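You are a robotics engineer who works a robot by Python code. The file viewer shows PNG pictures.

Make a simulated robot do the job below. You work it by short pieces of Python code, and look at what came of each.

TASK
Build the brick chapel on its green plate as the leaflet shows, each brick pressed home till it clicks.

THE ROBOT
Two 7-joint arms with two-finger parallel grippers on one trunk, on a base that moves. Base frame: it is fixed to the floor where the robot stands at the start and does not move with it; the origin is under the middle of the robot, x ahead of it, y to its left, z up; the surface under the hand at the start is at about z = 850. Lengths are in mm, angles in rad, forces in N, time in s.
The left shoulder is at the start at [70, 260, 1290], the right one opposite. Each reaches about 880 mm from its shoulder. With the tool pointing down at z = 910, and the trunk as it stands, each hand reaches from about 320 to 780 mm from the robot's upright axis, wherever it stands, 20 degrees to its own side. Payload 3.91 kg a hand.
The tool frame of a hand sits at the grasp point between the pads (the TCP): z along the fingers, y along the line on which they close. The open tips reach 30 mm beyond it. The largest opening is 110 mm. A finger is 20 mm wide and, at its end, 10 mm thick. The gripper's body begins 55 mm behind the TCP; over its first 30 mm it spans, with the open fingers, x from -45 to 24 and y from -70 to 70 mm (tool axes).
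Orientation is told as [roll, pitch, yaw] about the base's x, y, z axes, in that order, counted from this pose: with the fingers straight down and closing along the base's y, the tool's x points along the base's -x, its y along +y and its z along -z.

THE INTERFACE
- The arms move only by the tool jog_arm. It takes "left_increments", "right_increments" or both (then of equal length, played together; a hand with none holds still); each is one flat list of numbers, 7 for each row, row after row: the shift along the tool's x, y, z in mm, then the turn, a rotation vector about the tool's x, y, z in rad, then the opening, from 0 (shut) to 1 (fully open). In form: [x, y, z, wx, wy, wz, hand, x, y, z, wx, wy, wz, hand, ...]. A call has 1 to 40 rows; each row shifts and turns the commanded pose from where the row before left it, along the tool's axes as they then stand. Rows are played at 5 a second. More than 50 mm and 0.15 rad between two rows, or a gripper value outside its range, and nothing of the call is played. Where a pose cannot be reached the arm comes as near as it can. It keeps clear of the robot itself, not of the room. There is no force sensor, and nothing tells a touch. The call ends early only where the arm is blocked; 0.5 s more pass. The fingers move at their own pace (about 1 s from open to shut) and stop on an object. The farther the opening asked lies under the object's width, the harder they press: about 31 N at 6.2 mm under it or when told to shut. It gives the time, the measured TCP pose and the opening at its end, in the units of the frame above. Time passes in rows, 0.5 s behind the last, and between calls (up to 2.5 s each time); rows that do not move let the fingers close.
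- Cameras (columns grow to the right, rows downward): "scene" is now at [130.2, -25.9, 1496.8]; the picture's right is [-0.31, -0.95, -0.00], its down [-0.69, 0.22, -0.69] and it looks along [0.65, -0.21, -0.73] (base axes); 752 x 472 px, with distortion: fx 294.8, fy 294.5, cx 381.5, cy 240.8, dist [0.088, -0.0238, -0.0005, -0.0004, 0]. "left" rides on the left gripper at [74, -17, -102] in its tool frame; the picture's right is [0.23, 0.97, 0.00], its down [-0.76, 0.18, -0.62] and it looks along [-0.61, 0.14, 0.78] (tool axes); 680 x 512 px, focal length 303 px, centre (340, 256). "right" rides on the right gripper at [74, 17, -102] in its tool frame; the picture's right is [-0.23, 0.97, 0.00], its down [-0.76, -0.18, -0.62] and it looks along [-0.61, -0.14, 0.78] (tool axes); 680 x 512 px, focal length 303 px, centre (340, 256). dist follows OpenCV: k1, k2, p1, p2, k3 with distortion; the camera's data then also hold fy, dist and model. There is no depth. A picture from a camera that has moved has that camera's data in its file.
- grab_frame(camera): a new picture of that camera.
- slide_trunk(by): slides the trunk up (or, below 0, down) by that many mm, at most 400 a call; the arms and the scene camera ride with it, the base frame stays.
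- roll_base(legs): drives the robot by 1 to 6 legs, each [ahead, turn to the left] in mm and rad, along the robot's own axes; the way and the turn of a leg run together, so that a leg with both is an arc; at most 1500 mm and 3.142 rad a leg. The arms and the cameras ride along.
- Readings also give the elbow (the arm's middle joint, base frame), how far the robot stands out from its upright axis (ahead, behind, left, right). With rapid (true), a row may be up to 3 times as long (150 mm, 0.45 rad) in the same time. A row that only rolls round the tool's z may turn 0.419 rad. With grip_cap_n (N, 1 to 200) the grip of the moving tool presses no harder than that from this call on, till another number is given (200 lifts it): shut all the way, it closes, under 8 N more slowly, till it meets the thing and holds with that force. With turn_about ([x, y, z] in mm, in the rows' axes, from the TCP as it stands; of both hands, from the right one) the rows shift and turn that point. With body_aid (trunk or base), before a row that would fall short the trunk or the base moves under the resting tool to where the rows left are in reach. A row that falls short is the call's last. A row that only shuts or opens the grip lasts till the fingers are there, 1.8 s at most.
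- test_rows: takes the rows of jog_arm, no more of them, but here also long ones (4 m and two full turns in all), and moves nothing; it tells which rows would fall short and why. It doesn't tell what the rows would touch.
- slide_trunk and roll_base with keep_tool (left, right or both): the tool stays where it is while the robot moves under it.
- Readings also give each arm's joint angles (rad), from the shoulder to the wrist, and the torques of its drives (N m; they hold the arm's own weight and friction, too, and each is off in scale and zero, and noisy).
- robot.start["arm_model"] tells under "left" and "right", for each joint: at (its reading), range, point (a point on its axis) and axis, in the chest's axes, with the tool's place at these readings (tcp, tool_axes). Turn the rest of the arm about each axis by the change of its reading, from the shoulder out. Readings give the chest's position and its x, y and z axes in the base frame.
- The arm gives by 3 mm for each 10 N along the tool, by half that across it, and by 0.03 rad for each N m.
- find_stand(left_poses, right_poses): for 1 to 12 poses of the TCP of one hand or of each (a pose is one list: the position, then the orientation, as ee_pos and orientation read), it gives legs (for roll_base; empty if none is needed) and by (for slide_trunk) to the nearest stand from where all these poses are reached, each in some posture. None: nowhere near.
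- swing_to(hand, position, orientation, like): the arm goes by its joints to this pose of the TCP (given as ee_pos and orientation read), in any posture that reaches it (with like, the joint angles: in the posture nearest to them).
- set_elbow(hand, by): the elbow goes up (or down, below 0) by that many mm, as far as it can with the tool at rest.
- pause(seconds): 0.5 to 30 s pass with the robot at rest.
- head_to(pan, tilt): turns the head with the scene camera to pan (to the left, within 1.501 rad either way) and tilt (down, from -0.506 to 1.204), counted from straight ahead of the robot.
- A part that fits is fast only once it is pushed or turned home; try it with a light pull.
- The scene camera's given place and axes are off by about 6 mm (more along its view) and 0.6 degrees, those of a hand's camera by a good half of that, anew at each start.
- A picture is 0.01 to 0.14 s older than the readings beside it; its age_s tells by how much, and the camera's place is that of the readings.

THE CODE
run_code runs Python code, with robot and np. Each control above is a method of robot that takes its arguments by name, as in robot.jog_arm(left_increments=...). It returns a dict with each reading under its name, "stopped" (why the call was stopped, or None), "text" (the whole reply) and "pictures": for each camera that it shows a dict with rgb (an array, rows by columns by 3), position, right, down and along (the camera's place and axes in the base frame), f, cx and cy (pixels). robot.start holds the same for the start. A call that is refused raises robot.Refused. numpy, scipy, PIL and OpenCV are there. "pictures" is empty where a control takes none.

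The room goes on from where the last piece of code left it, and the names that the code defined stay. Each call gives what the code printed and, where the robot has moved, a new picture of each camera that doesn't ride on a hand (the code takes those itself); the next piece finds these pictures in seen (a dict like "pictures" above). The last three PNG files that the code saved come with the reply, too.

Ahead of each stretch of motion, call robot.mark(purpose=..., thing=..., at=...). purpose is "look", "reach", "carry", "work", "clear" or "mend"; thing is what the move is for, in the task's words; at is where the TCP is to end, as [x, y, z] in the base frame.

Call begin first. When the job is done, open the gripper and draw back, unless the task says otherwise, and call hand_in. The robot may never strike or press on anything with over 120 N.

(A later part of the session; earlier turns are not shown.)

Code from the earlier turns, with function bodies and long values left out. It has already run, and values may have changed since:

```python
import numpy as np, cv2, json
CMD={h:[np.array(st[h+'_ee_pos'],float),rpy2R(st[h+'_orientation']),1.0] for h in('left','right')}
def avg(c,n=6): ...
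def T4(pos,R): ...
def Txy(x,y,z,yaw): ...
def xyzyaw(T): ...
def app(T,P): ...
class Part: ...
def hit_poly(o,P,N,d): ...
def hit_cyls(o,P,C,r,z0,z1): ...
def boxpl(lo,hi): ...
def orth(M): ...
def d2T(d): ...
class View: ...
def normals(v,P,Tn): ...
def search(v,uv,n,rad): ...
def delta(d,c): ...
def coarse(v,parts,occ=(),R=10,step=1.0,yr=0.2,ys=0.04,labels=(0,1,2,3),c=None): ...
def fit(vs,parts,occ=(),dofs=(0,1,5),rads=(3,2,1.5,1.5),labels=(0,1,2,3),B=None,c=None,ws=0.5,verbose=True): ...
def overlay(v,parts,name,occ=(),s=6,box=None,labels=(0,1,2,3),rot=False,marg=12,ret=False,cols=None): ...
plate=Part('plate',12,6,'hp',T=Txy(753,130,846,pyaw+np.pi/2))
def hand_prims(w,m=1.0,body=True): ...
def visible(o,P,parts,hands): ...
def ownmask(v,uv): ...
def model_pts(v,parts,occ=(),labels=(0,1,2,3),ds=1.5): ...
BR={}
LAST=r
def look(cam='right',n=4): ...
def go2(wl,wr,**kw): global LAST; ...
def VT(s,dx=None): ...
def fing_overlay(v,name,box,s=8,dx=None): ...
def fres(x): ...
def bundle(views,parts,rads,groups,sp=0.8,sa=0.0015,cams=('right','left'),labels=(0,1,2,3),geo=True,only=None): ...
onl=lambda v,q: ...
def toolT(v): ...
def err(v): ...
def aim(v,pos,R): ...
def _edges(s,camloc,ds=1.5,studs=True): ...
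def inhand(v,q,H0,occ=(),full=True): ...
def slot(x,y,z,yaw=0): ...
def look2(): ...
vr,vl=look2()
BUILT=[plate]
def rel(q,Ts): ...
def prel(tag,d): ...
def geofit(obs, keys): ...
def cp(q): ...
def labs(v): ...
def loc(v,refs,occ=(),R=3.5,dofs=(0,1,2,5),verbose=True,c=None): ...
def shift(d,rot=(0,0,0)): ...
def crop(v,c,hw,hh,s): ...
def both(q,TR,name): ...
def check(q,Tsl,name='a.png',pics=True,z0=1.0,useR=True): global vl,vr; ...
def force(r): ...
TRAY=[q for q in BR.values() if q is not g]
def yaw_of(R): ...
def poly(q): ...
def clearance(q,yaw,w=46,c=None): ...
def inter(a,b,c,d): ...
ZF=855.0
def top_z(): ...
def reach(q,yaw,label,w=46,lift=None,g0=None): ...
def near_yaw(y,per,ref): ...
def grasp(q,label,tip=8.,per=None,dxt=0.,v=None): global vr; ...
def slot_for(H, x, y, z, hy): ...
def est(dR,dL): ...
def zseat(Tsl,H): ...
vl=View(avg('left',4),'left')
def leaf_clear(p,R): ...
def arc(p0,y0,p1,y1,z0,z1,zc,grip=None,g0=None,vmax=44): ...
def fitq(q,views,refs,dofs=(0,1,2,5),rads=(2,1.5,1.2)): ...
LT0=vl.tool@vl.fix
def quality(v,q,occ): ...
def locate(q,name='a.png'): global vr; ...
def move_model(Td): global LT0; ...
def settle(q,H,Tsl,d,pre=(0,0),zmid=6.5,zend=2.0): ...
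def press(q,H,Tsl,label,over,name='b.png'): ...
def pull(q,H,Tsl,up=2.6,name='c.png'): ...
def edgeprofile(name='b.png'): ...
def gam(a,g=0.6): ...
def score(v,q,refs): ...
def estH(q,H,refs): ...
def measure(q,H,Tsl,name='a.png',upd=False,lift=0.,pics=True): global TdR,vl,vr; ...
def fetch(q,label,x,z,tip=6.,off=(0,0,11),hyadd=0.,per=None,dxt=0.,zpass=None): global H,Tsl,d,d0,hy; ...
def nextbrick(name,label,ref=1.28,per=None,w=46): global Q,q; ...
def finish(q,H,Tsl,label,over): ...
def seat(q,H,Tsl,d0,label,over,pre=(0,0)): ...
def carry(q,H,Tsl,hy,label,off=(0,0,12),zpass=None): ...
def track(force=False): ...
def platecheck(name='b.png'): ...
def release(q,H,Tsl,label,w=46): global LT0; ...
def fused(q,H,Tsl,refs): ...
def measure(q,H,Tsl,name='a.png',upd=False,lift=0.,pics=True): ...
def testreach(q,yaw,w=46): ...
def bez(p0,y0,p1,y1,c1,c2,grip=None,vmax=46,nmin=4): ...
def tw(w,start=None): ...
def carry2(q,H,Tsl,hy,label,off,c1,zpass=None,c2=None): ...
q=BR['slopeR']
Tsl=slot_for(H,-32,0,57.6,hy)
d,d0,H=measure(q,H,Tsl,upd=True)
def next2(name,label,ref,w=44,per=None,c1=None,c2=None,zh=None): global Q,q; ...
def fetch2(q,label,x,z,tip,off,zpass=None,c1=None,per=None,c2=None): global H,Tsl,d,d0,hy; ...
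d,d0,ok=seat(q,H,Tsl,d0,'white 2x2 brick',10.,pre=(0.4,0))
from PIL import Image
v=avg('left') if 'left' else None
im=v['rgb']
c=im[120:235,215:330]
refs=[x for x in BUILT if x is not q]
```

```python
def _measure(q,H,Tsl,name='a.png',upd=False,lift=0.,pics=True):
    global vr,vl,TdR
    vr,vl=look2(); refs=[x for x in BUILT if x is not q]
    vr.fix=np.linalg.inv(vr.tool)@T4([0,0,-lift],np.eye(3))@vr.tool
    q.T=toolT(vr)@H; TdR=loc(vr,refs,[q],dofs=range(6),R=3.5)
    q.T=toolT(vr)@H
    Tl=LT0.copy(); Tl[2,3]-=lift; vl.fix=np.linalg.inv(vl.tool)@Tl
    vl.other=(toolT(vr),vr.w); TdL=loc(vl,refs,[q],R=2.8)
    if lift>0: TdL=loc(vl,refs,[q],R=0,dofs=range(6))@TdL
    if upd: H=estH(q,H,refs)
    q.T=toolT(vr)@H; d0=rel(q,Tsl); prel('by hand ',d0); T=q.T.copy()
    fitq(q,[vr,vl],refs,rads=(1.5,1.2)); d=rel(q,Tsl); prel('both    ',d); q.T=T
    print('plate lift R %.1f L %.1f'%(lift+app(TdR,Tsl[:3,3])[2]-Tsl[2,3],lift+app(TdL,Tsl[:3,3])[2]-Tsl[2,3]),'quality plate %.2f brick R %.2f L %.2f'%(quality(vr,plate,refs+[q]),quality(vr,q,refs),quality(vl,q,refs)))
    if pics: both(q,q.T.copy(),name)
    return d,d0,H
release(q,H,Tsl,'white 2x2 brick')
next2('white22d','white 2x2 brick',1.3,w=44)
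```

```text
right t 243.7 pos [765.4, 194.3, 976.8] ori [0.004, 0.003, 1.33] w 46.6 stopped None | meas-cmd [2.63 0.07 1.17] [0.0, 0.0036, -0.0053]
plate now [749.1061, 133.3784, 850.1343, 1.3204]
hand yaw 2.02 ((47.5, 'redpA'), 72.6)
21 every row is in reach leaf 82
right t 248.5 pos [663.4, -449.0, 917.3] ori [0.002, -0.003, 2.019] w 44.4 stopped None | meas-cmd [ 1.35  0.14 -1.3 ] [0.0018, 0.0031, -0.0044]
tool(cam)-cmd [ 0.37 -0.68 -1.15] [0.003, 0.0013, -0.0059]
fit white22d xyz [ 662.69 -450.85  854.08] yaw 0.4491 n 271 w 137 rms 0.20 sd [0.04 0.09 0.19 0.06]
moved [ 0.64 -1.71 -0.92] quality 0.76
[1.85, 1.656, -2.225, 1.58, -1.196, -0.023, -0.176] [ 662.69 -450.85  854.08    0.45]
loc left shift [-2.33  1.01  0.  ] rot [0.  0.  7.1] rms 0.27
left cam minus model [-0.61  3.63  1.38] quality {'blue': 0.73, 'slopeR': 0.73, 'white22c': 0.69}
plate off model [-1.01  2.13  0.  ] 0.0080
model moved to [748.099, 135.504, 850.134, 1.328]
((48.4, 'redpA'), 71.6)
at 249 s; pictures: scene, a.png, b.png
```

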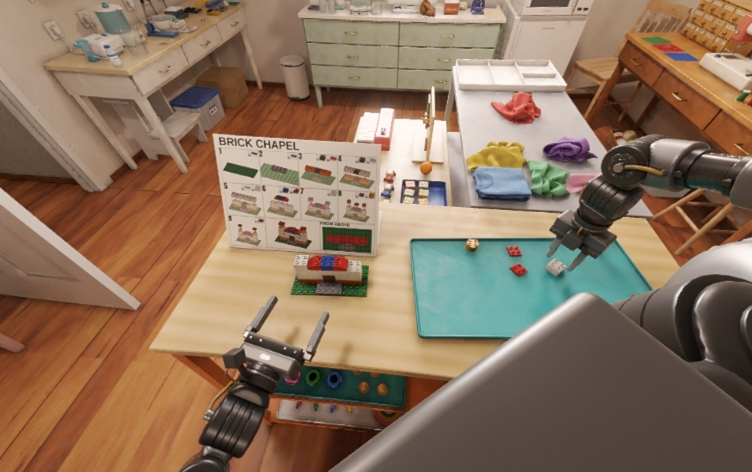

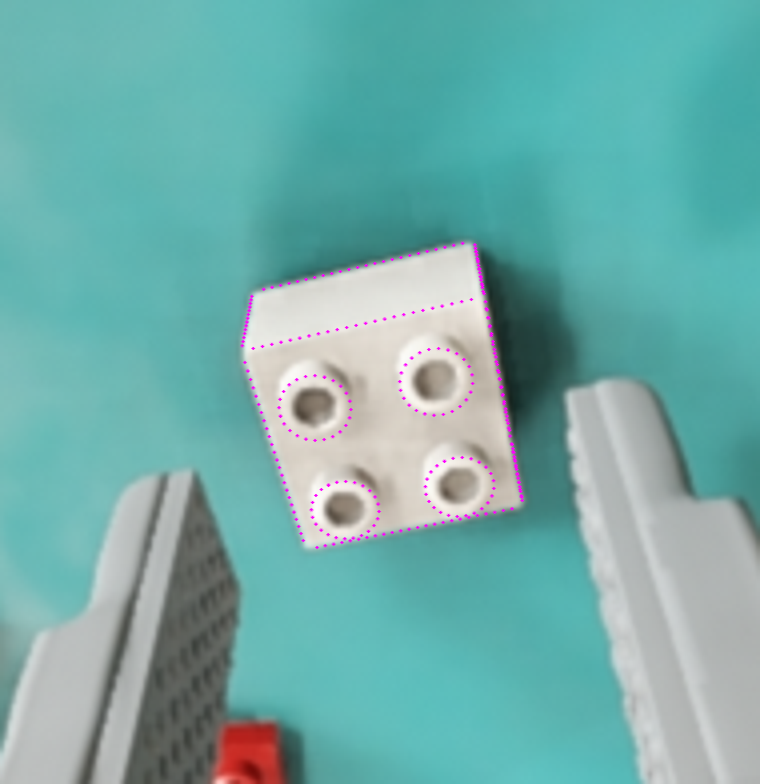

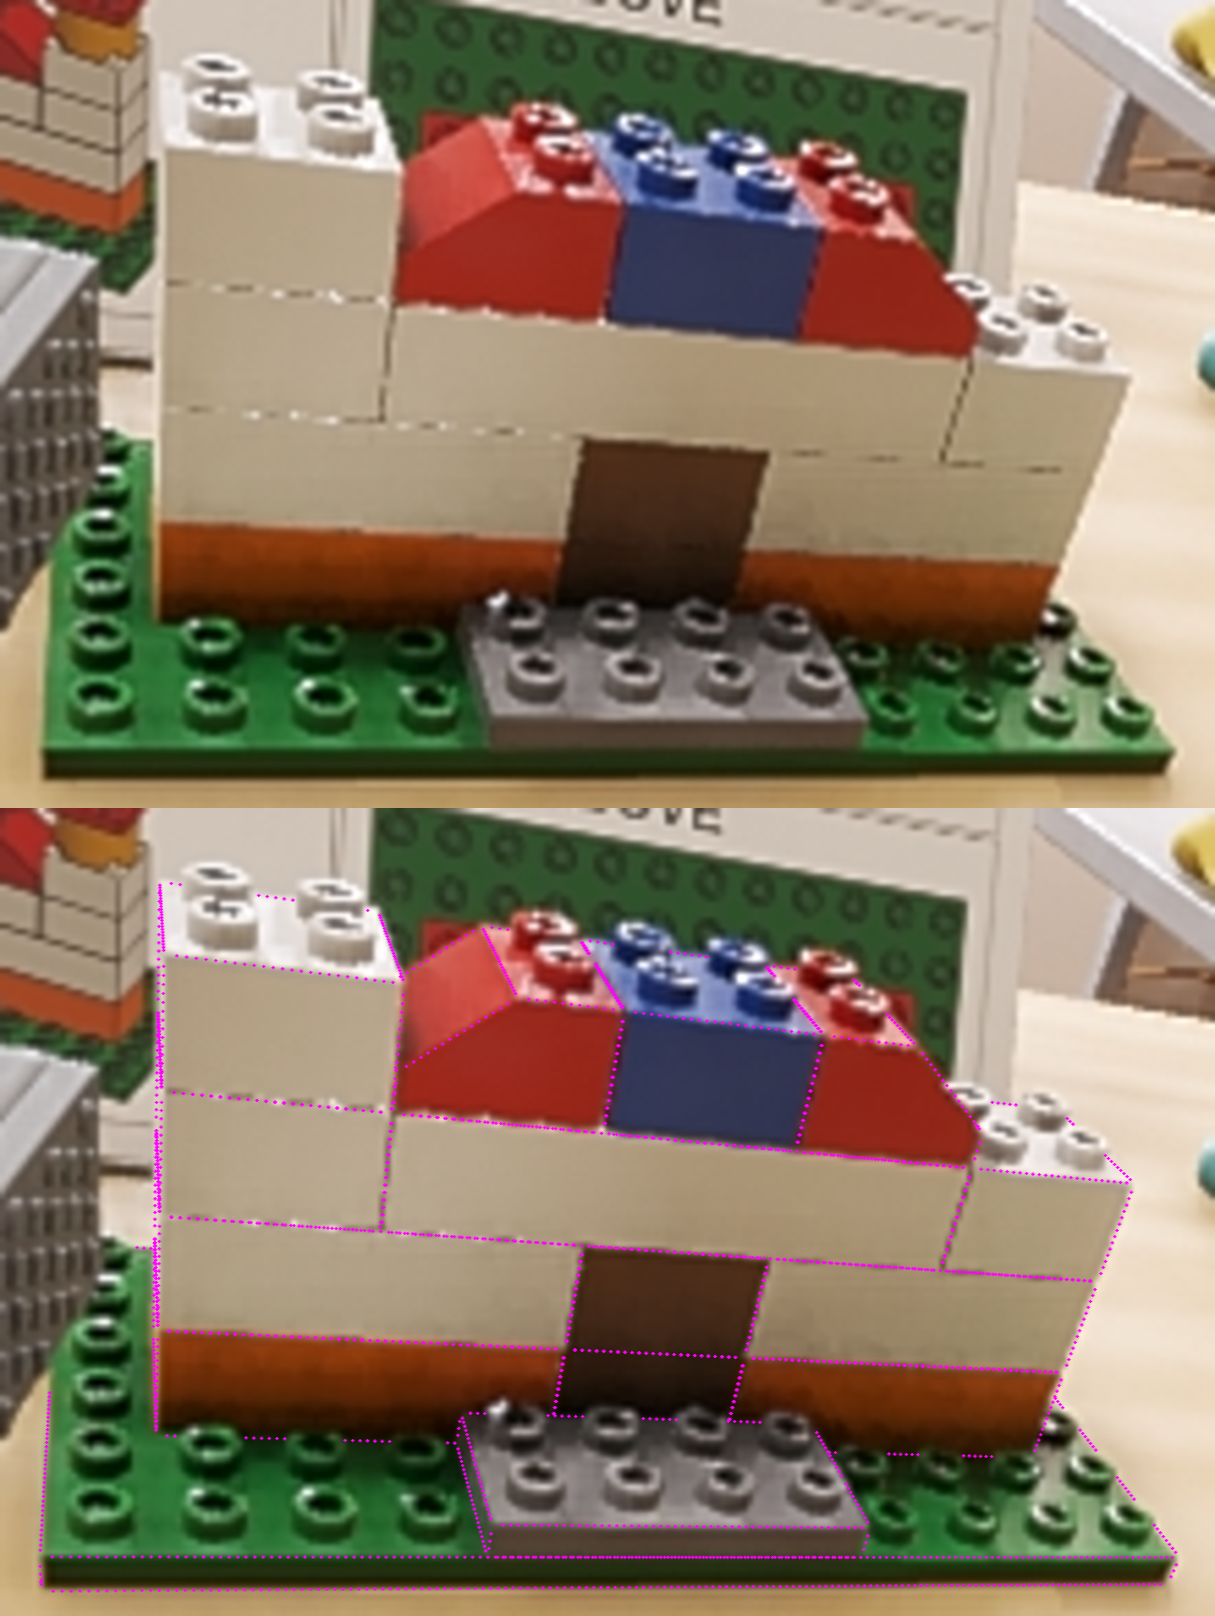

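```python
fetch2(q,'white 2x2 brick',-64,57.6,8.,(-3,0,11),zpass=920)
```

```text
right t 250.6 pos [663.4, -450.4, 894.6] ori [0.006, 0.003, 2.028] w 30.6 stopped None | meas-cmd [ 1.54 -0.01  1.37] [-0.0023, 0.0053, 0.0022]
tool(cam)-cmd [-0.69  0.89  0.57] [-0.003, 0.0039, 0.0011]
in hand [ 0.51  0.46 39.03] rot [-0.0, -0.0, 0.0022] rms 0.25
30.6 [ 0.51  0.46 39.03]
20 every row is in reach leaf 85
right t 255.1 pos [734.5, 71.2, 965.0] ori [0.005, -0.001, 1.329] w 30.6 stopped None | meas-cmd [1.91 0.16 0.74] [0.0042, 0.0036, -0.0016]
tool(cam)-cmd [1.26 0.32 0.54] [0.0019, 0.0048, -0.0004]
loc right shift [-0.5  -1.5  -0.57] rot [-3.3  3.  -0.2] rms 0.27
loc left shift [-0.33 -0.1   0.22] rot [0.  0.  0.2] rms 0.27
H grasp [ 0.51  0.62 39.03] search [ 0.51  0.62 39.03] fit [ 0.5   0.62 38.87]
by hand  d(left,front,up) -0.96 -0.70 12.32  rot mrad 3.4 -2.5 -0.2
both     d(left,front,up) -0.96 -0.61 12.34  rot mrad 3.4 -2.5 2.0
plate lift R -0.3 L 0.2 quality plate 0.67 brick R 0.73 L 0.71
left only x -1.22 z 12.14  =>  d(left,front,up) -1.02 -0.70 12.25  rot mrad 3.4 -2.5 -0.2
at 255 s; pictures: scene, a.png
```

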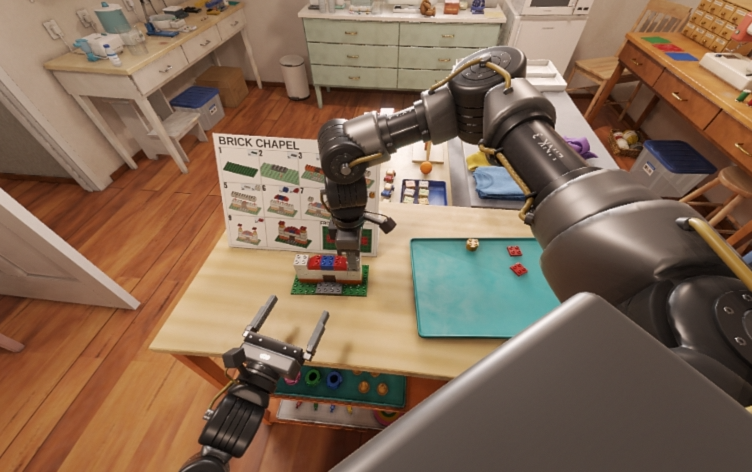

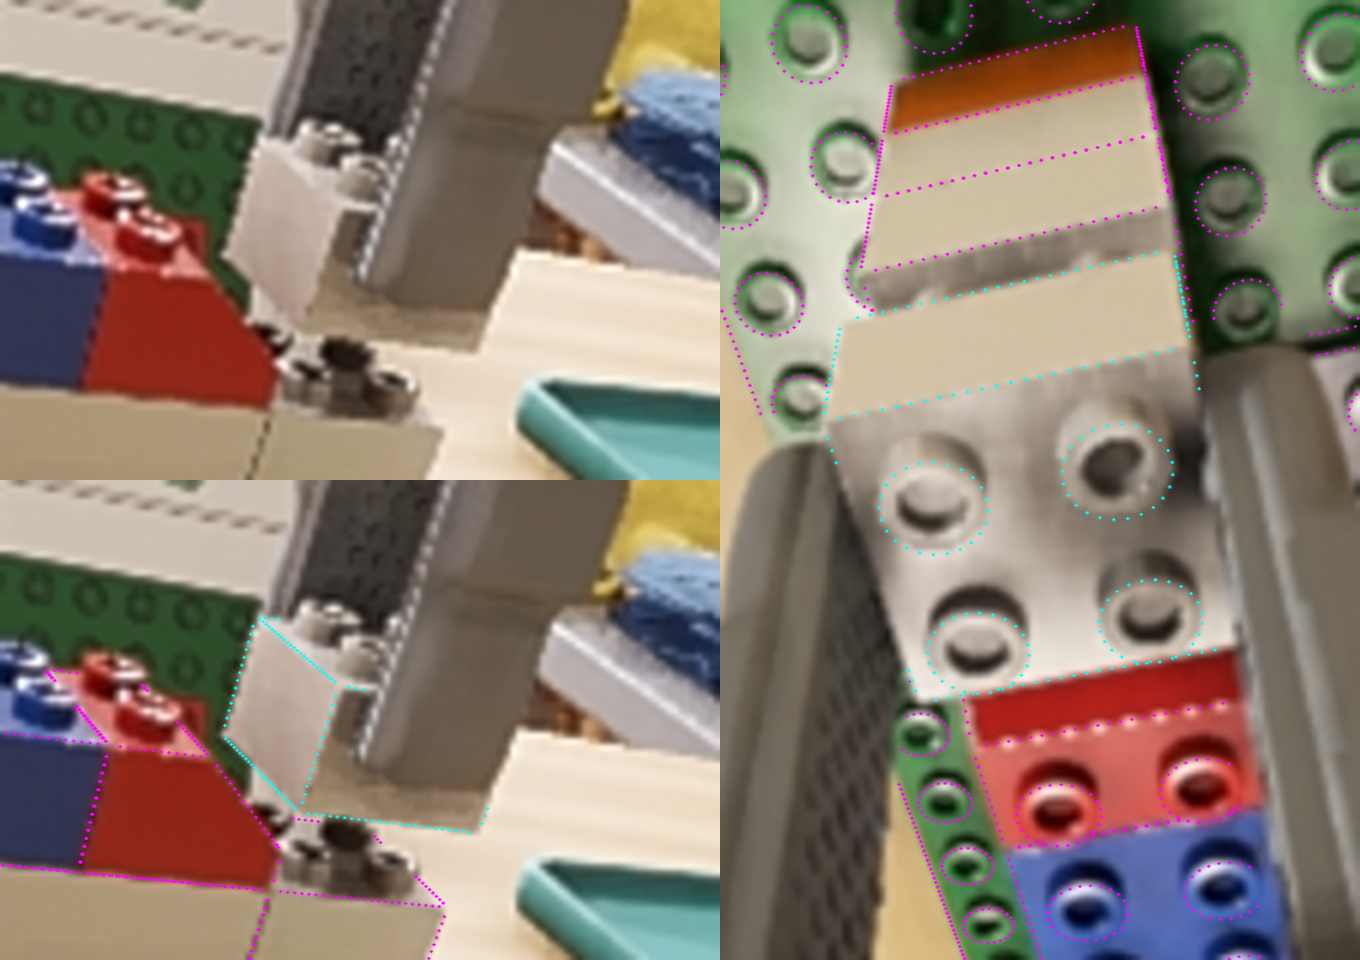

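```python
d,d0,ok=seat(q,H,Tsl,d0,'white 2x2 brick',10.,pre=(-0.4,0)); print(ok)
```

```text
--- above the studs
right t 256.1 pos [735.1, 73.4, 959.5] ori [0.005, -0.001, 1.329] w 30.6 stopped None | meas-cmd [2.98 1.31 1.59] [0.0042, 0.0036, -0.0018]
tool(cam)-cmd [1.14 0.72 1.32] [0.0034, 0.0038, -0.0008]
loc right shift [-0.6  -1.03 -0.06] rot [-3.6  0.5 -0.3] rms 0.25
loc left shift [-0.35 -0.27  0.22] rot [ 0.   0.  -0.3] rms 0.26
by hand  d(left,front,up) -0.03 -0.21 6.26  rot mrad 5.5 -3.8 -0.3
both     d(left,front,up) 0.15 -0.07 5.99  rot mrad 5.5 -3.8 1.2
plate lift R 0.2 L 0.2 quality plate 0.69 brick R 0.74 L 0.67
left only x -0.29 z 5.78  =>  d(left,front,up) 0.02 -0.21 5.94  rot mrad 5.5 -3.8 -0.3
--- onto the studs
right t 257.2 pos [734.7, 71.9, 956.3] ori [0.004, -0.002, 1.331] w 30.6 stopped None | meas-cmd [ 2.75 -0.21  1.93] [0.0049, 0.0024, 0.0002]
tool(cam)-cmd [1.78 0.92 1.04] [0.0032, 0.0042, 0.0006]
loc right shift [-0.3  -0.61 -1.22] rot [-2.4  2.4  2.4] rms 0.25
loc left shift [-0.   -0.73  0.06] rot [0.  0.  2.3] rms 0.26
by hand  d(left,front,up) -0.13 -0.09 3.64  rot mrad 3.5 -2.9 -1.7
both     d(left,front,up) 0.05 -0.02 3.41  rot mrad 3.5 -2.9 -0.4
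plate lift R -1.0 L 0.1 quality plate 0.68 brick R 0.74 L 0.65
left only x -0.49 z 3.18  =>  d(left,front,up) -0.12 -0.09 3.36  rot mrad 3.5 -2.9 -1.7
--- press
right t 258.4 pos [734.0, 72.3, 951.5] ori [-0.004, -0.001, 1.331] w 30.6 stopped None | meas-cmd [2.05 0.19 8.7 ] [0.002, -0.0051, 0.0002]
[12.95, -1.45, 3.04, 0.92] [0.46 0.   0.25]
tool(cam)-cmd [ 0.83 -0.36  9.63] [-0.0012, -0.0026, -0.0032]
loc right shift [-0.54 -2.29 -0.56] rot [-2.7 -1.9  0.4] rms 0.24
loc left shift [ 1.31 -0.12 -0.78] rot [0.  0.  3.2] rms 0.26
by hand  d(left,front,up) 0.04 -0.02 0.06  rot mrad 0.1 0.5 -3.4
both     d(left,front,up) 0.18 -0.01 -0.11  rot mrad 0.1 0.5 -4.7
plate lift R -0.4 L -0.8 quality plate 0.70 brick R 0.65 L 0.55
left only x -0.71 z -0.72  =>  d(left,front,up) -0.06 -0.02 -0.30  rot mrad 0.1 0.5 -3.4
--- pull
right t 259.4 pos [734.0, 72.8, 956.2] ori [0.001, 0.003, 1.331] w 30.6 stopped None | meas-cmd [2.05 0.69 0.8 ] [-0.0007, 0.0007, 0.0002]
tool(cam)-cmd [1.93 2.26 0.08] [-0.0028, 0.0016, -0.0007]
loc right shift [-0.14  0.04 -0.07] rot [-7.   3.2  2.9] rms 0.23
loc left shift [-0.33  0.31  0.08] rot [ 0.   0.  12.4] rms 0.26
loc left shift [-0.1  -0.14 -0.02] rot [-2.4  2.4 -3.5] rms 0.26
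by hand  d(left,front,up) 0.05 -0.07 0.08  rot mrad -0.1 -2.3 -3.5
both     d(left,front,up) 0.04 0.05 0.15  rot mrad -0.1 -2.3 2.9
plate lift R 2.6 L 2.4 quality plate 0.68 brick R 0.66 L 0.52
left only x -0.85 z -0.41  =>  d(left,front,up) -0.17 -0.07 -0.07  rot mrad -0.1 -2.3 -3.5
True
at 259 s; pictures: scene, c.png
```

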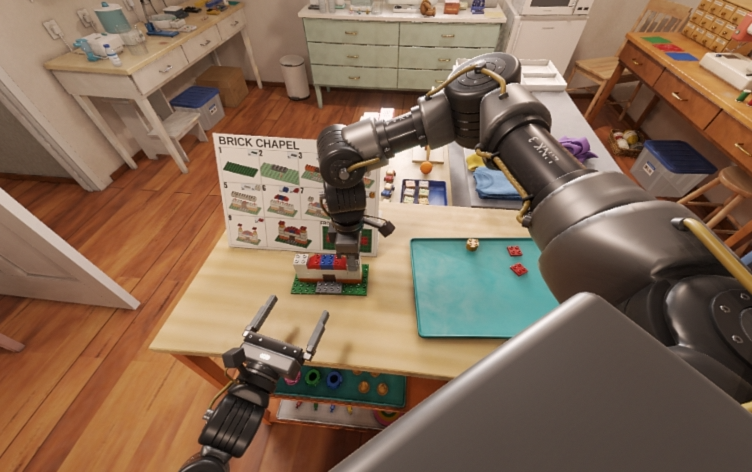

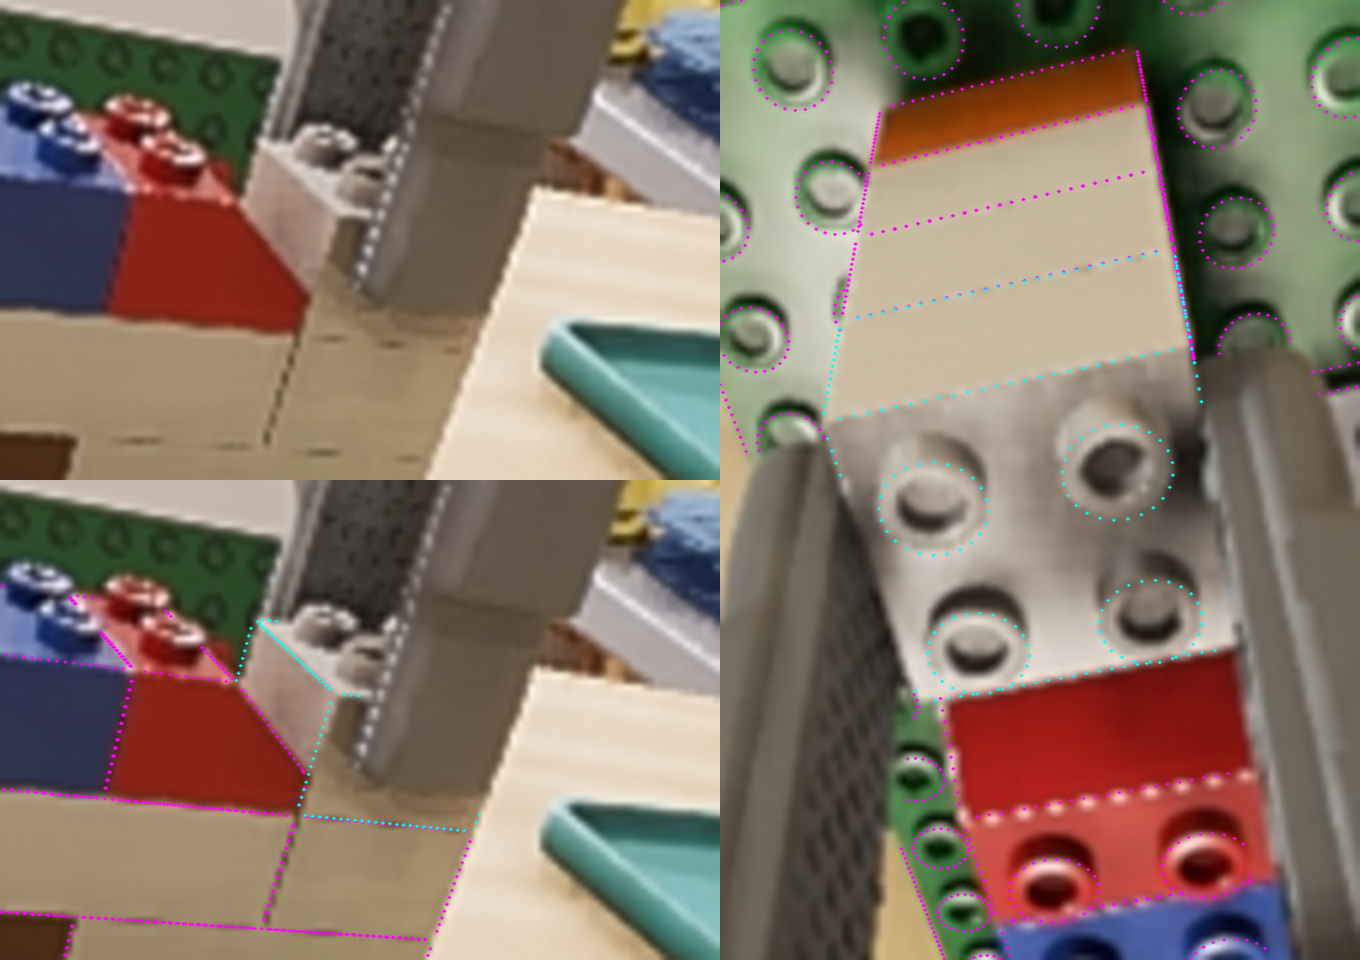

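```python
release(q,H,Tsl,'white 2x2 brick')
next2('redpB','red 2x2 plate',1.5,w=44,zh=ZF+52)
print(q.h)
```

```text
right t 261.0 pos [734.5, 72.0, 977.7] ori [0.001, 0.003, 1.331] w 46.4 stopped None | meas-cmd [ 2.55 -0.11  2.07] [-0.0007, 0.0007, 0.0002]
plate now [748.2323, 135.8223, 850.1343, 1.329]
hand yaw 1.86 ((12.3, 'redpA'), 74.4)
15 every row is in reach leaf 93
right t 264.5 pos [677.5, -355.8, 906.3] ori [0.001, -0.001, 1.853] w 43.9 stopped None | meas-cmd [ 0.3  1.3 -0.7] [0.0007, 0.0012, -0.0069]
tool(cam)-cmd [ 1.05  0.18 -0.78] [0.0002, 0.0012, -0.0063]
fit redpB xyz [ 677.52 -358.08  854.66] yaw 0.2894 n 244 w 117 rms 0.23 sd [0.04 0.13 0.25 0.08]
moved [ 0.32 -0.98 -0.34] quality 0.82
[1.63, 1.503, -2.112, 1.772, -1.096, -0.087, 0.309] [ 677.52 -358.08  854.66    0.29]
loc left shift [-0.16 -0.04  0.07] rot [ 0.   0.  -1.2] rms 0.27
left cam minus model [0.78 0.32 2.83] quality {'slopeR': 0.71, 'white22c': 0.64, 'white22d': 0.52}
plate off model [ 0.38 -1.18  0.  ] -0.0029
((11.9, 'redpA'), 73.9)
6.2
at 265 s; pictures: scene, a.png, b.png
```

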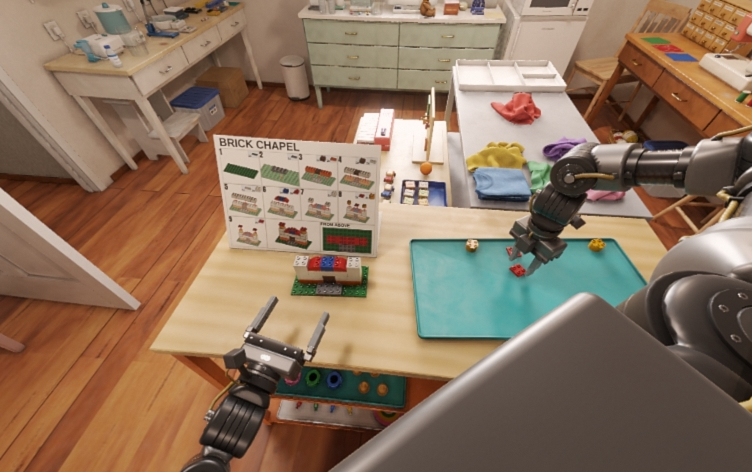

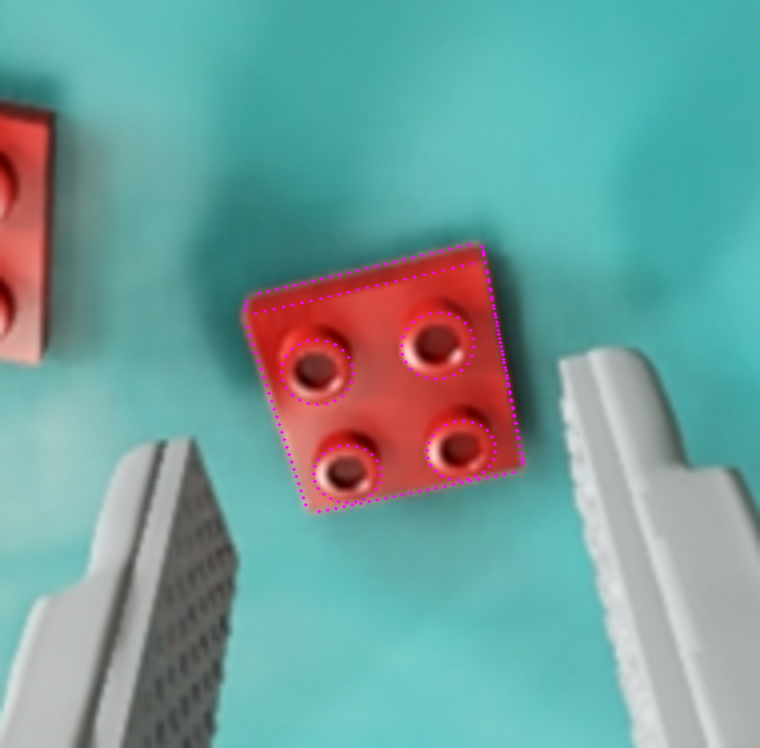

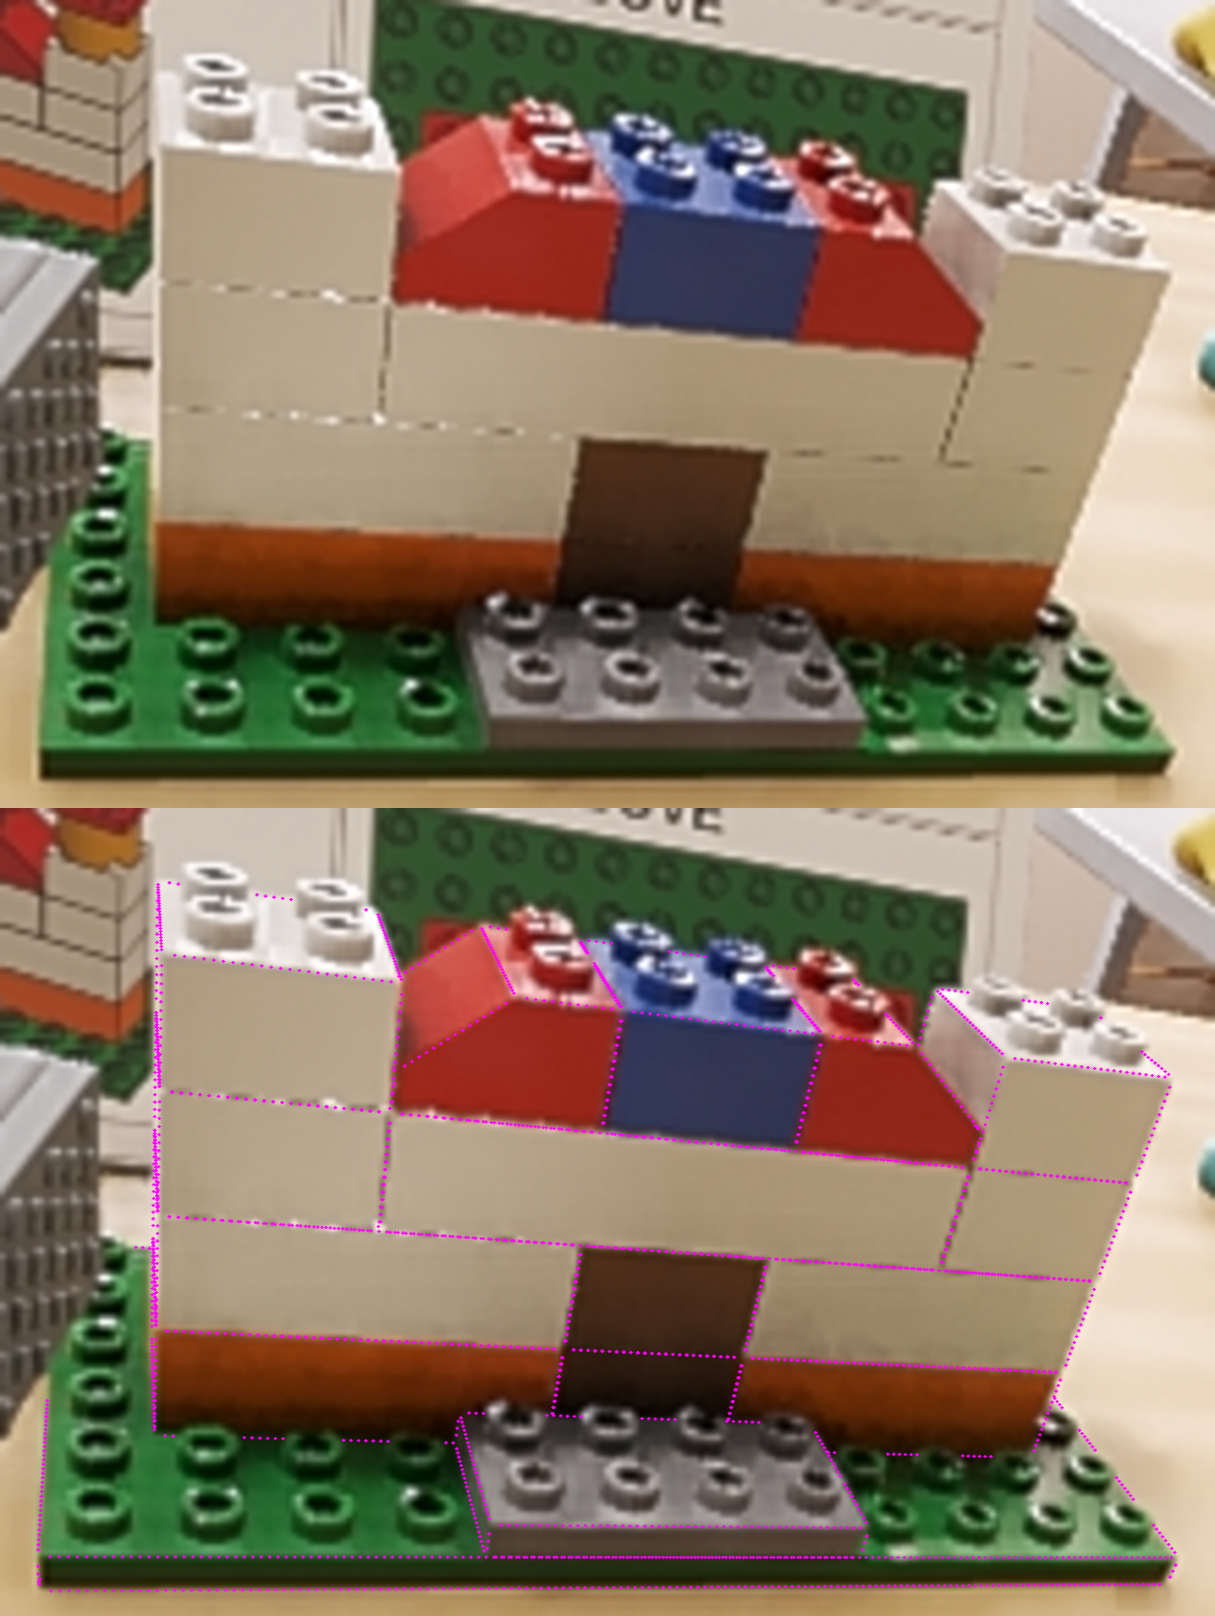

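```python
H=grasp(q,'red 2x2 plate',0.5); print(LAST['right_grip_width'],H[:3,3]); overlay(vr,[q],'a.png',TRAY,s=4,marg=60)
```

```text
right t 266.7 pos [675.5, -358.7, 886.5] ori [0.0, -0.004, 1.863] w 30.8 stopped None | meas-cmd [-0.49 -0.29  0.56] [0.004, 0.0023, -0.0035]
tool(cam)-cmd [-0.19 -0.14  0.28] [0.0004, 0.0033, -0.0056]
in hand [ 0.12  0.45 31.48] rot [0.0, -0.0, 0.0009] rms 0.24
30.8 [ 0.12  0.45 31.48]
at 267 s; pictures: scene, a.png
```

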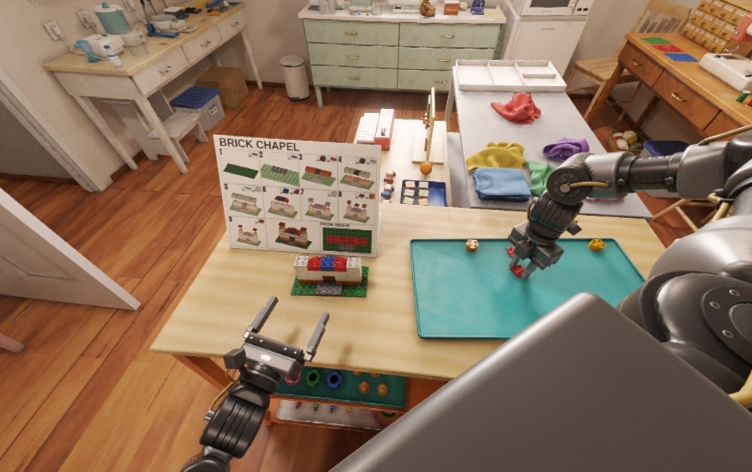

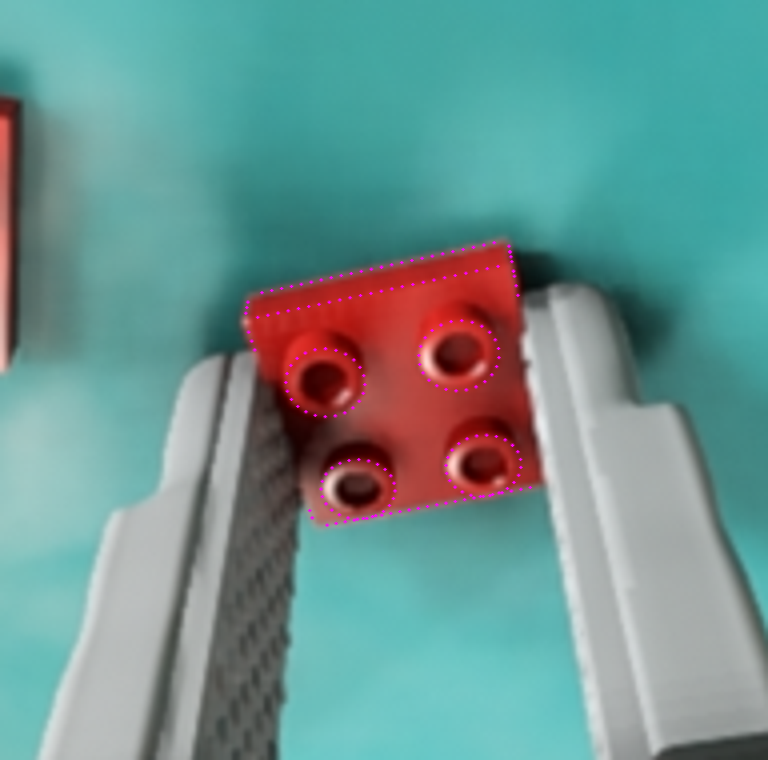

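```python
hy=xyzyaw(plate.T)[3]; Tsl=slot_for(H,0,0,76.8,hy)
carry2(q,H,Tsl,hy,'red 2x2 plate',(0,0,11),CMD['right'][0]+np.array([25,80,100]))
d,d0,H=measure(q,H,Tsl,upd=True)
```

```text
20 every row is in reach leaf 94
right t 271.1 pos [752.0, 137.0, 977.7] ori [0.003, -0.003, 1.331] w 30.8 stopped None | meas-cmd [3.31 0.96 1.79] [0.0056, 0.0012, 0.001]
tool(cam)-cmd [ 1.86 -0.07  2.03] [0.0025, 0.0018, -0.0013]
loc right shift [-0.39 -2.04  1.63] rot [ 0.2 -1.9 -2.4] rms 0.28
loc left shift [-0.23  0.21  0.19] rot [ 0.  0. -0.] rms 0.27
H grasp [ 0.12  0.62 31.48] search [ 1.32  0.62 29.48] fit [ 1.1   0.62 29.76]
by hand  d(left,front,up) 1.74 -1.57 13.41  rot mrad 4.6 0.8 1.1
both     d(left,front,up) 1.75 -1.52 13.44  rot mrad 4.6 0.8 6.2
plate lift R 1.6 L 0.2 quality plate 0.58 brick R 0.67 L 0.69
left only x 1.61 z 13.39  =>  d(left,front,up) 1.71 -1.57 13.41  rot mrad 4.6 0.8 1.1
at 271 s; pictures: scene, a.png
```

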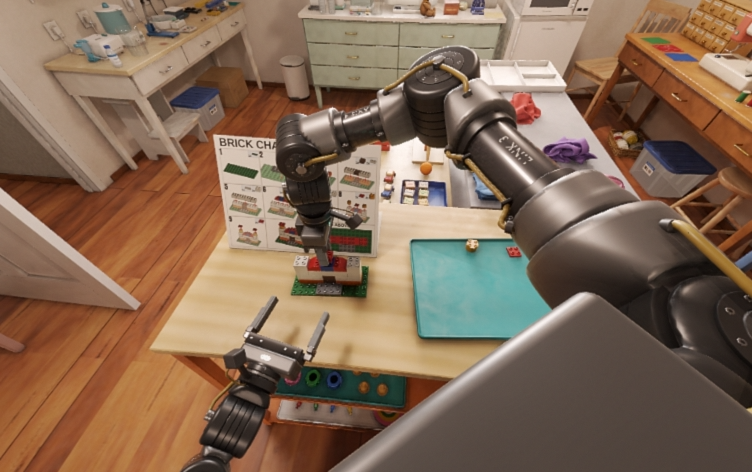

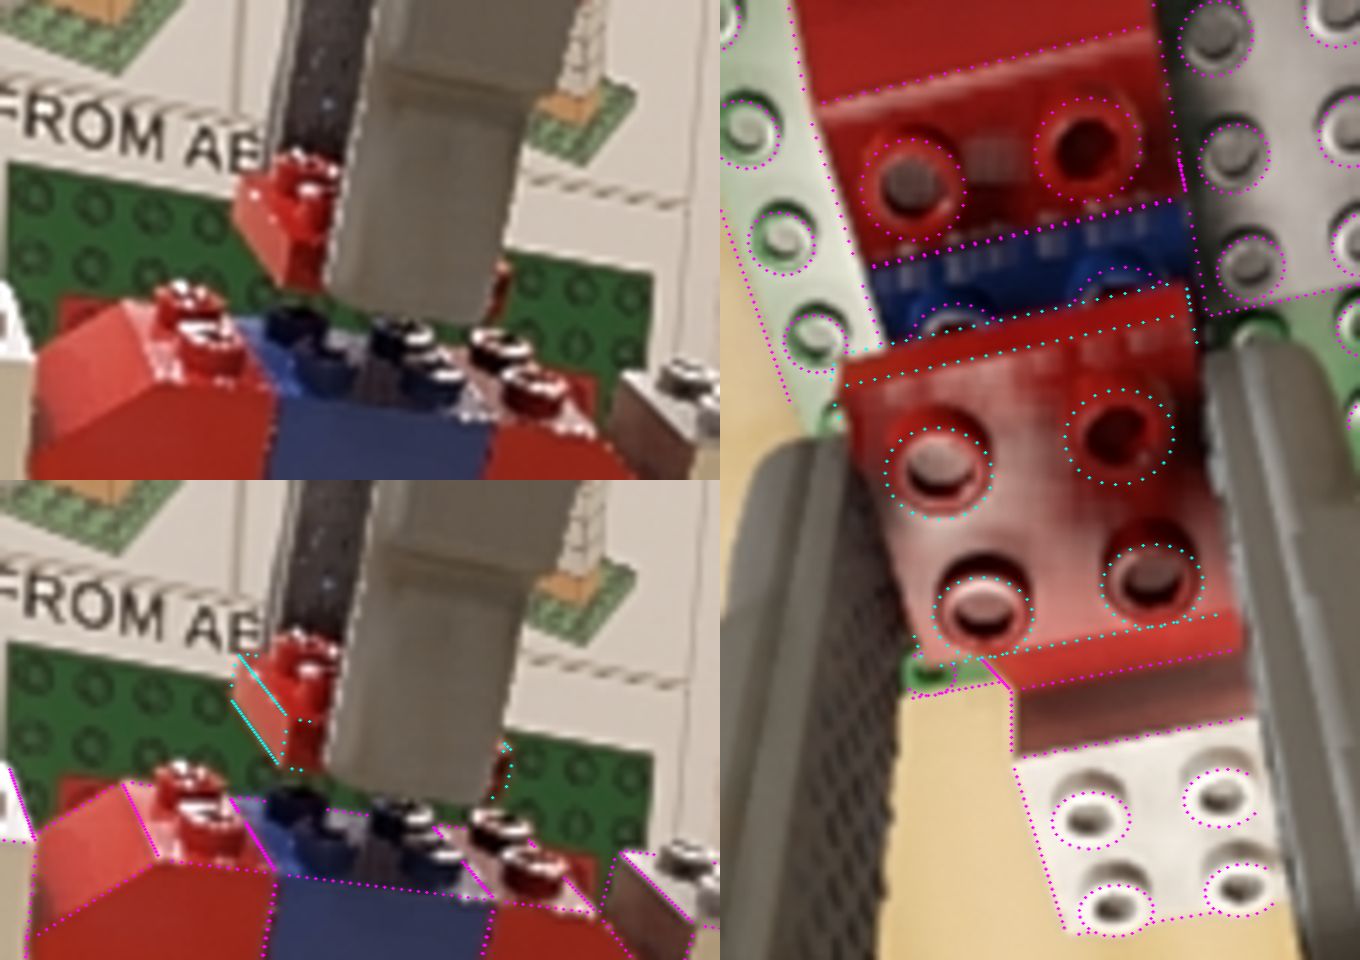

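```python
H[:3,3]=[0.35,0.62,31.1]
d,d0,ok=seat(q,H,Tsl,d0,'red 2x2 plate',10.); print(ok)
```

```text
--- above the studs
right t 272.2 pos [749.1, 135.7, 969.1] ori [0.005, -0.003, 1.331] w 30.8 stopped None | meas-cmd [2.34 0.94 0.7 ] [0.0061, 0.0031, 0.0022]
tool(cam)-cmd [ 1.21  2.34 -0.17] [0.0021, 0.0012, 0.0019]
loc right shift [-0.82 -0.04 -0.07] rot [ 0.5 -1.3  2.9] rms 0.27
loc left shift [-0.16 -0.2   0.04] rot [ 0.   0.  -1.1] rms 0.28
by hand  d(left,front,up) 1.11 0.35 4.07  rot mrad 3.3 1.3 -2.1
both     d(left,front,up) 1.47 0.31 3.64  rot mrad 3.3 1.3 -1.1
plate lift R -0.1 L 0.0 quality plate 0.53 brick R 0.69 L 0.23
left only x 0.13 z 5.21  =>  d(left,front,up) 0.49 0.35 5.18  rot mrad 3.3 1.3 -2.1
--- onto the studs
right t 273.3 pos [750.0, 135.8, 967.3] ori [0.003, -0.003, 1.331] w 30.8 stopped None | meas-cmd [3.06 1.49 1.68] [0.0056, 0.0012, 0.0022]
tool(cam)-cmd [ 2.15 -0.02  0.51] [0.0034, 0.0009, 0.0007]
loc right shift [ 0.01 -2.23 -0.34] rot [ 0.4 -2.  -3.8] rms 0.30
loc left shift [-0.42 -0.08  0.11] rot [ 0.  0. -2.] rms 0.29
by hand  d(left,front,up) 0.63 -0.13 2.24  rot mrad 4.0 -0.0 3.3
both     d(left,front,up) 0.70 -0.18 2.43  rot mrad 4.0 -0.0 0.8
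plate lift R -0.3 L 0.1 quality plate 0.59 brick R 0.69 L 0.34
left only x -0.68 z 3.35  =>  d(left,front,up) -0.11 -0.13 3.42  rot mrad 4.0 -0.0 3.3
--- press
right t 274.4 pos [749.3, 134.8, 963.3] ori [0.001, -0.005, 1.331] w 30.8 stopped None | meas-cmd [2.36 0.49 9.07] [0.0071, -0.0012, 0.0022]
[14.62, -0.01, 3.13, -0.37] [0.49 0.01 0.24]
tool(cam)-cmd [ 1.02  0.62 10.31] [0.0058, -0.0007, 0.0006]
loc right shift [-1.25 -1.43  1.4 ] rot [ 1.4  0.1 -3.7] rms 0.30
loc left shift [ 0.84 -0.14 -0.72] rot [ 0.   0.  -2.6] rms 0.28
by hand  d(left,front,up) 0.62 -0.14 -1.08  rot mrad 0.8 -2.3 3.2
both     d(left,front,up) 0.70 -0.13 -0.96  rot mrad 0.8 -2.3 -0.9
plate lift R 1.4 L -0.7 quality plate 0.58 brick R 0.72 L 0.32
left only x -0.26 z -0.04  =>  d(left,front,up) 0.14 -0.14 -0.22  rot mrad 0.8 -2.3 3.2
--- pull
right t 275.3 pos [747.6, 133.2, 967.0] ori [0.005, -0.001, 1.331] w 30.8 stopped None | meas-cmd [ 0.66 -1.11  0.17] [0.0042, 0.0036, 0.0022]
tool(cam)-cmd [1.37 0.14 0.68] [0.0019, 0.0014, 0.0011]
loc right shift [-0.96 -2.33  2.12] rot [-2.3  0.  -3.3] rms 0.30
loc left shift [-1.83 -1.1   0.93] rot [0.  0.  3.5] rms 0.28
loc left shift [-0.21  0.27  0.07] rot [2.9 1.4 2.2] rms 0.28
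by hand  d(left,front,up) 0.63 -0.13 -1.04  rot mrad 2.8 -1.6 3.3
both     d(left,front,up) 0.21 0.02 -0.10  rot mrad 2.8 -1.6 2.0
plate lift R 4.3 L 3.2 quality plate 0.60 brick R 0.72 L 0.38
left only x -0.19 z -0.11  =>  d(left,front,up) 0.10 -0.13 -0.18  rot mrad 2.8 -1.6 3.3
True
at 275 s; pictures: scene, c.png
```

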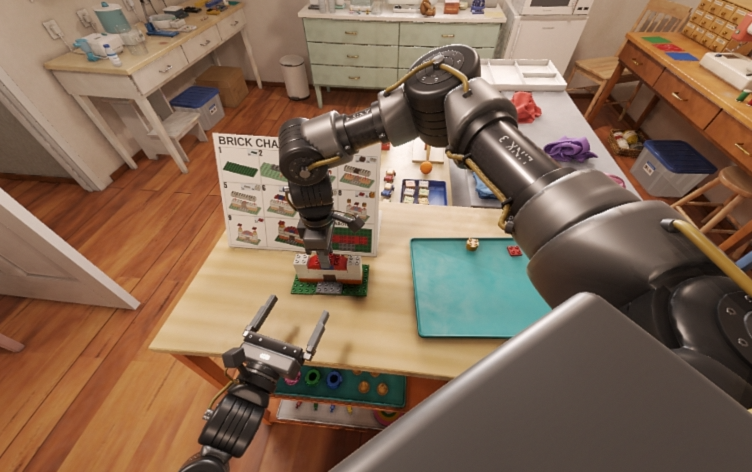

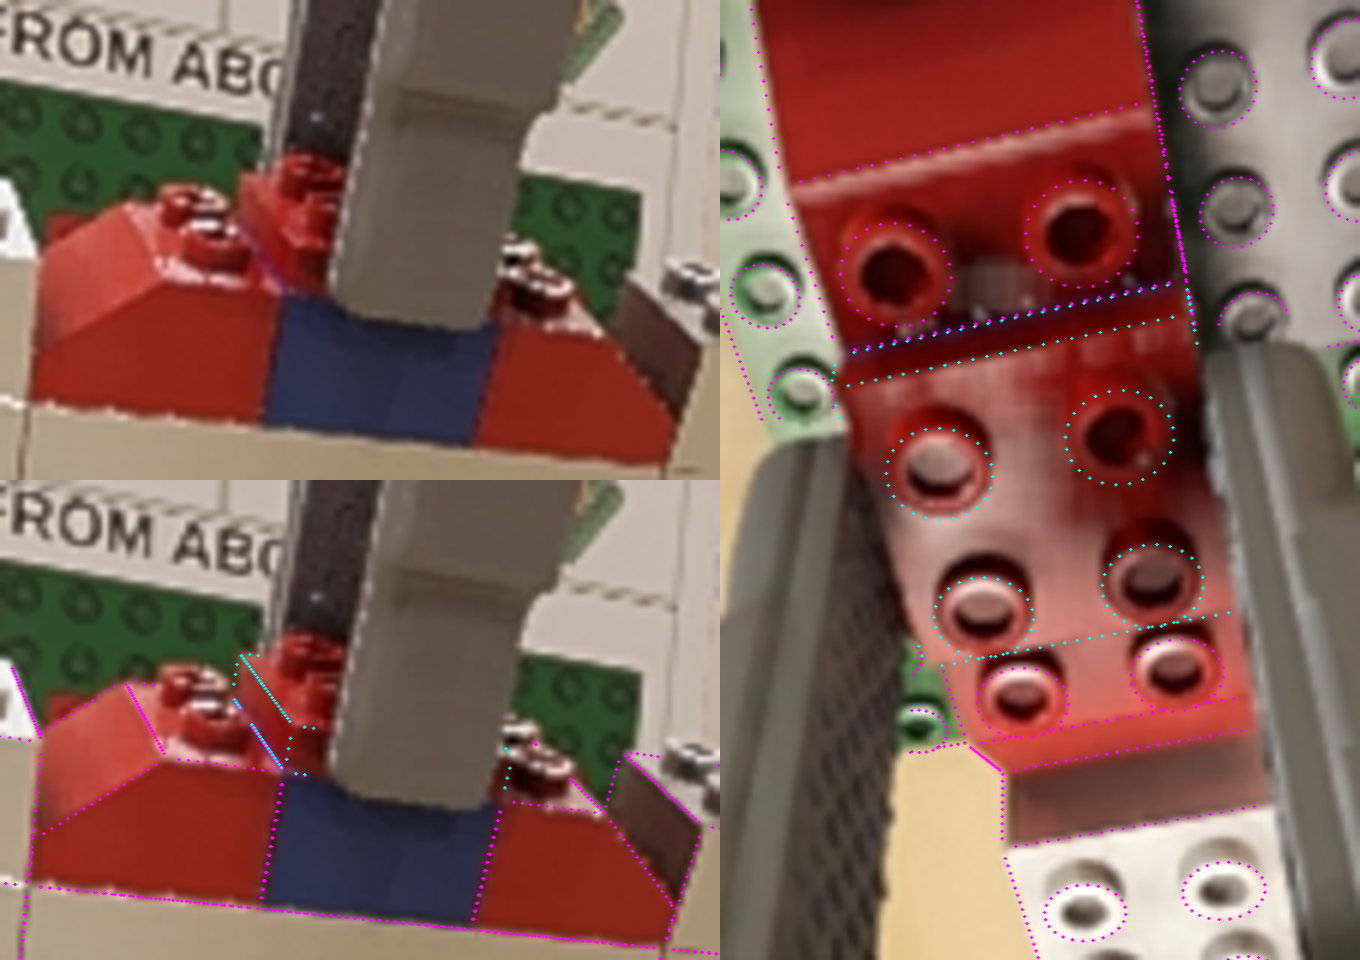

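```python
release(q,H,Tsl,'red 2x2 plate')
next2('yellowL','yellow round brick',1.35,w=44,c2=np.r_[BR['yellowL'].T[:2,3],918.6]+np.array([-15,70,45]))
```

```text
right t 276.9 pos [748.2, 135.2, 983.2] ori [0.003, -0.003, 1.321] w 45.9 stopped None | meas-cmd [1.26 0.89 1.37] [0.0056, 0.0012, -0.0078]
plate now [747.5642, 134.3239, 850.1343, 1.3253]
hand yaw 1.37 ((88.4, 'redpA'), -4.7)
14 every row is in reach leaf 81
right t 280.2 pos [777.9, -267.4, 920.2] ori [0.002, -0.002, 1.367] w 44.4 stopped None | meas-cmd [1.22 1.07 1.6 ] [0.0024, 0.0016, -0.0057]
tool(cam)-cmd [1.51 0.84 0.85] [0.0022, -0.0, -0.0037]
fit yellowL xyz [ 778.15 -268.84  853.88] yaw 1.3239 n 232 w 89 rms 0.22 sd [0.06 0.12 0.27 0.22]
moved [ 1.48 -0.38 -1.12] quality 0.59
[1.648, 1.159, -2.119, 1.564, -1.093, 0.035, 0.951] [ 778.15 -268.84  853.88    1.32]
loc left shift [-0.07  0.57  0.24] rot [ 0.   0.  -1.3] rms 0.27
left cam minus model [-0.61  1.63  1.15] quality {'white22c': 0.72, 'white22d': 0.58, 'redpB': 0.68}
plate off model [-1.01  0.13  0.  ] -0.0025
((89.4, 'redpA'), -6.7)
at 280 s; pictures: scene, a.png, b.png
```

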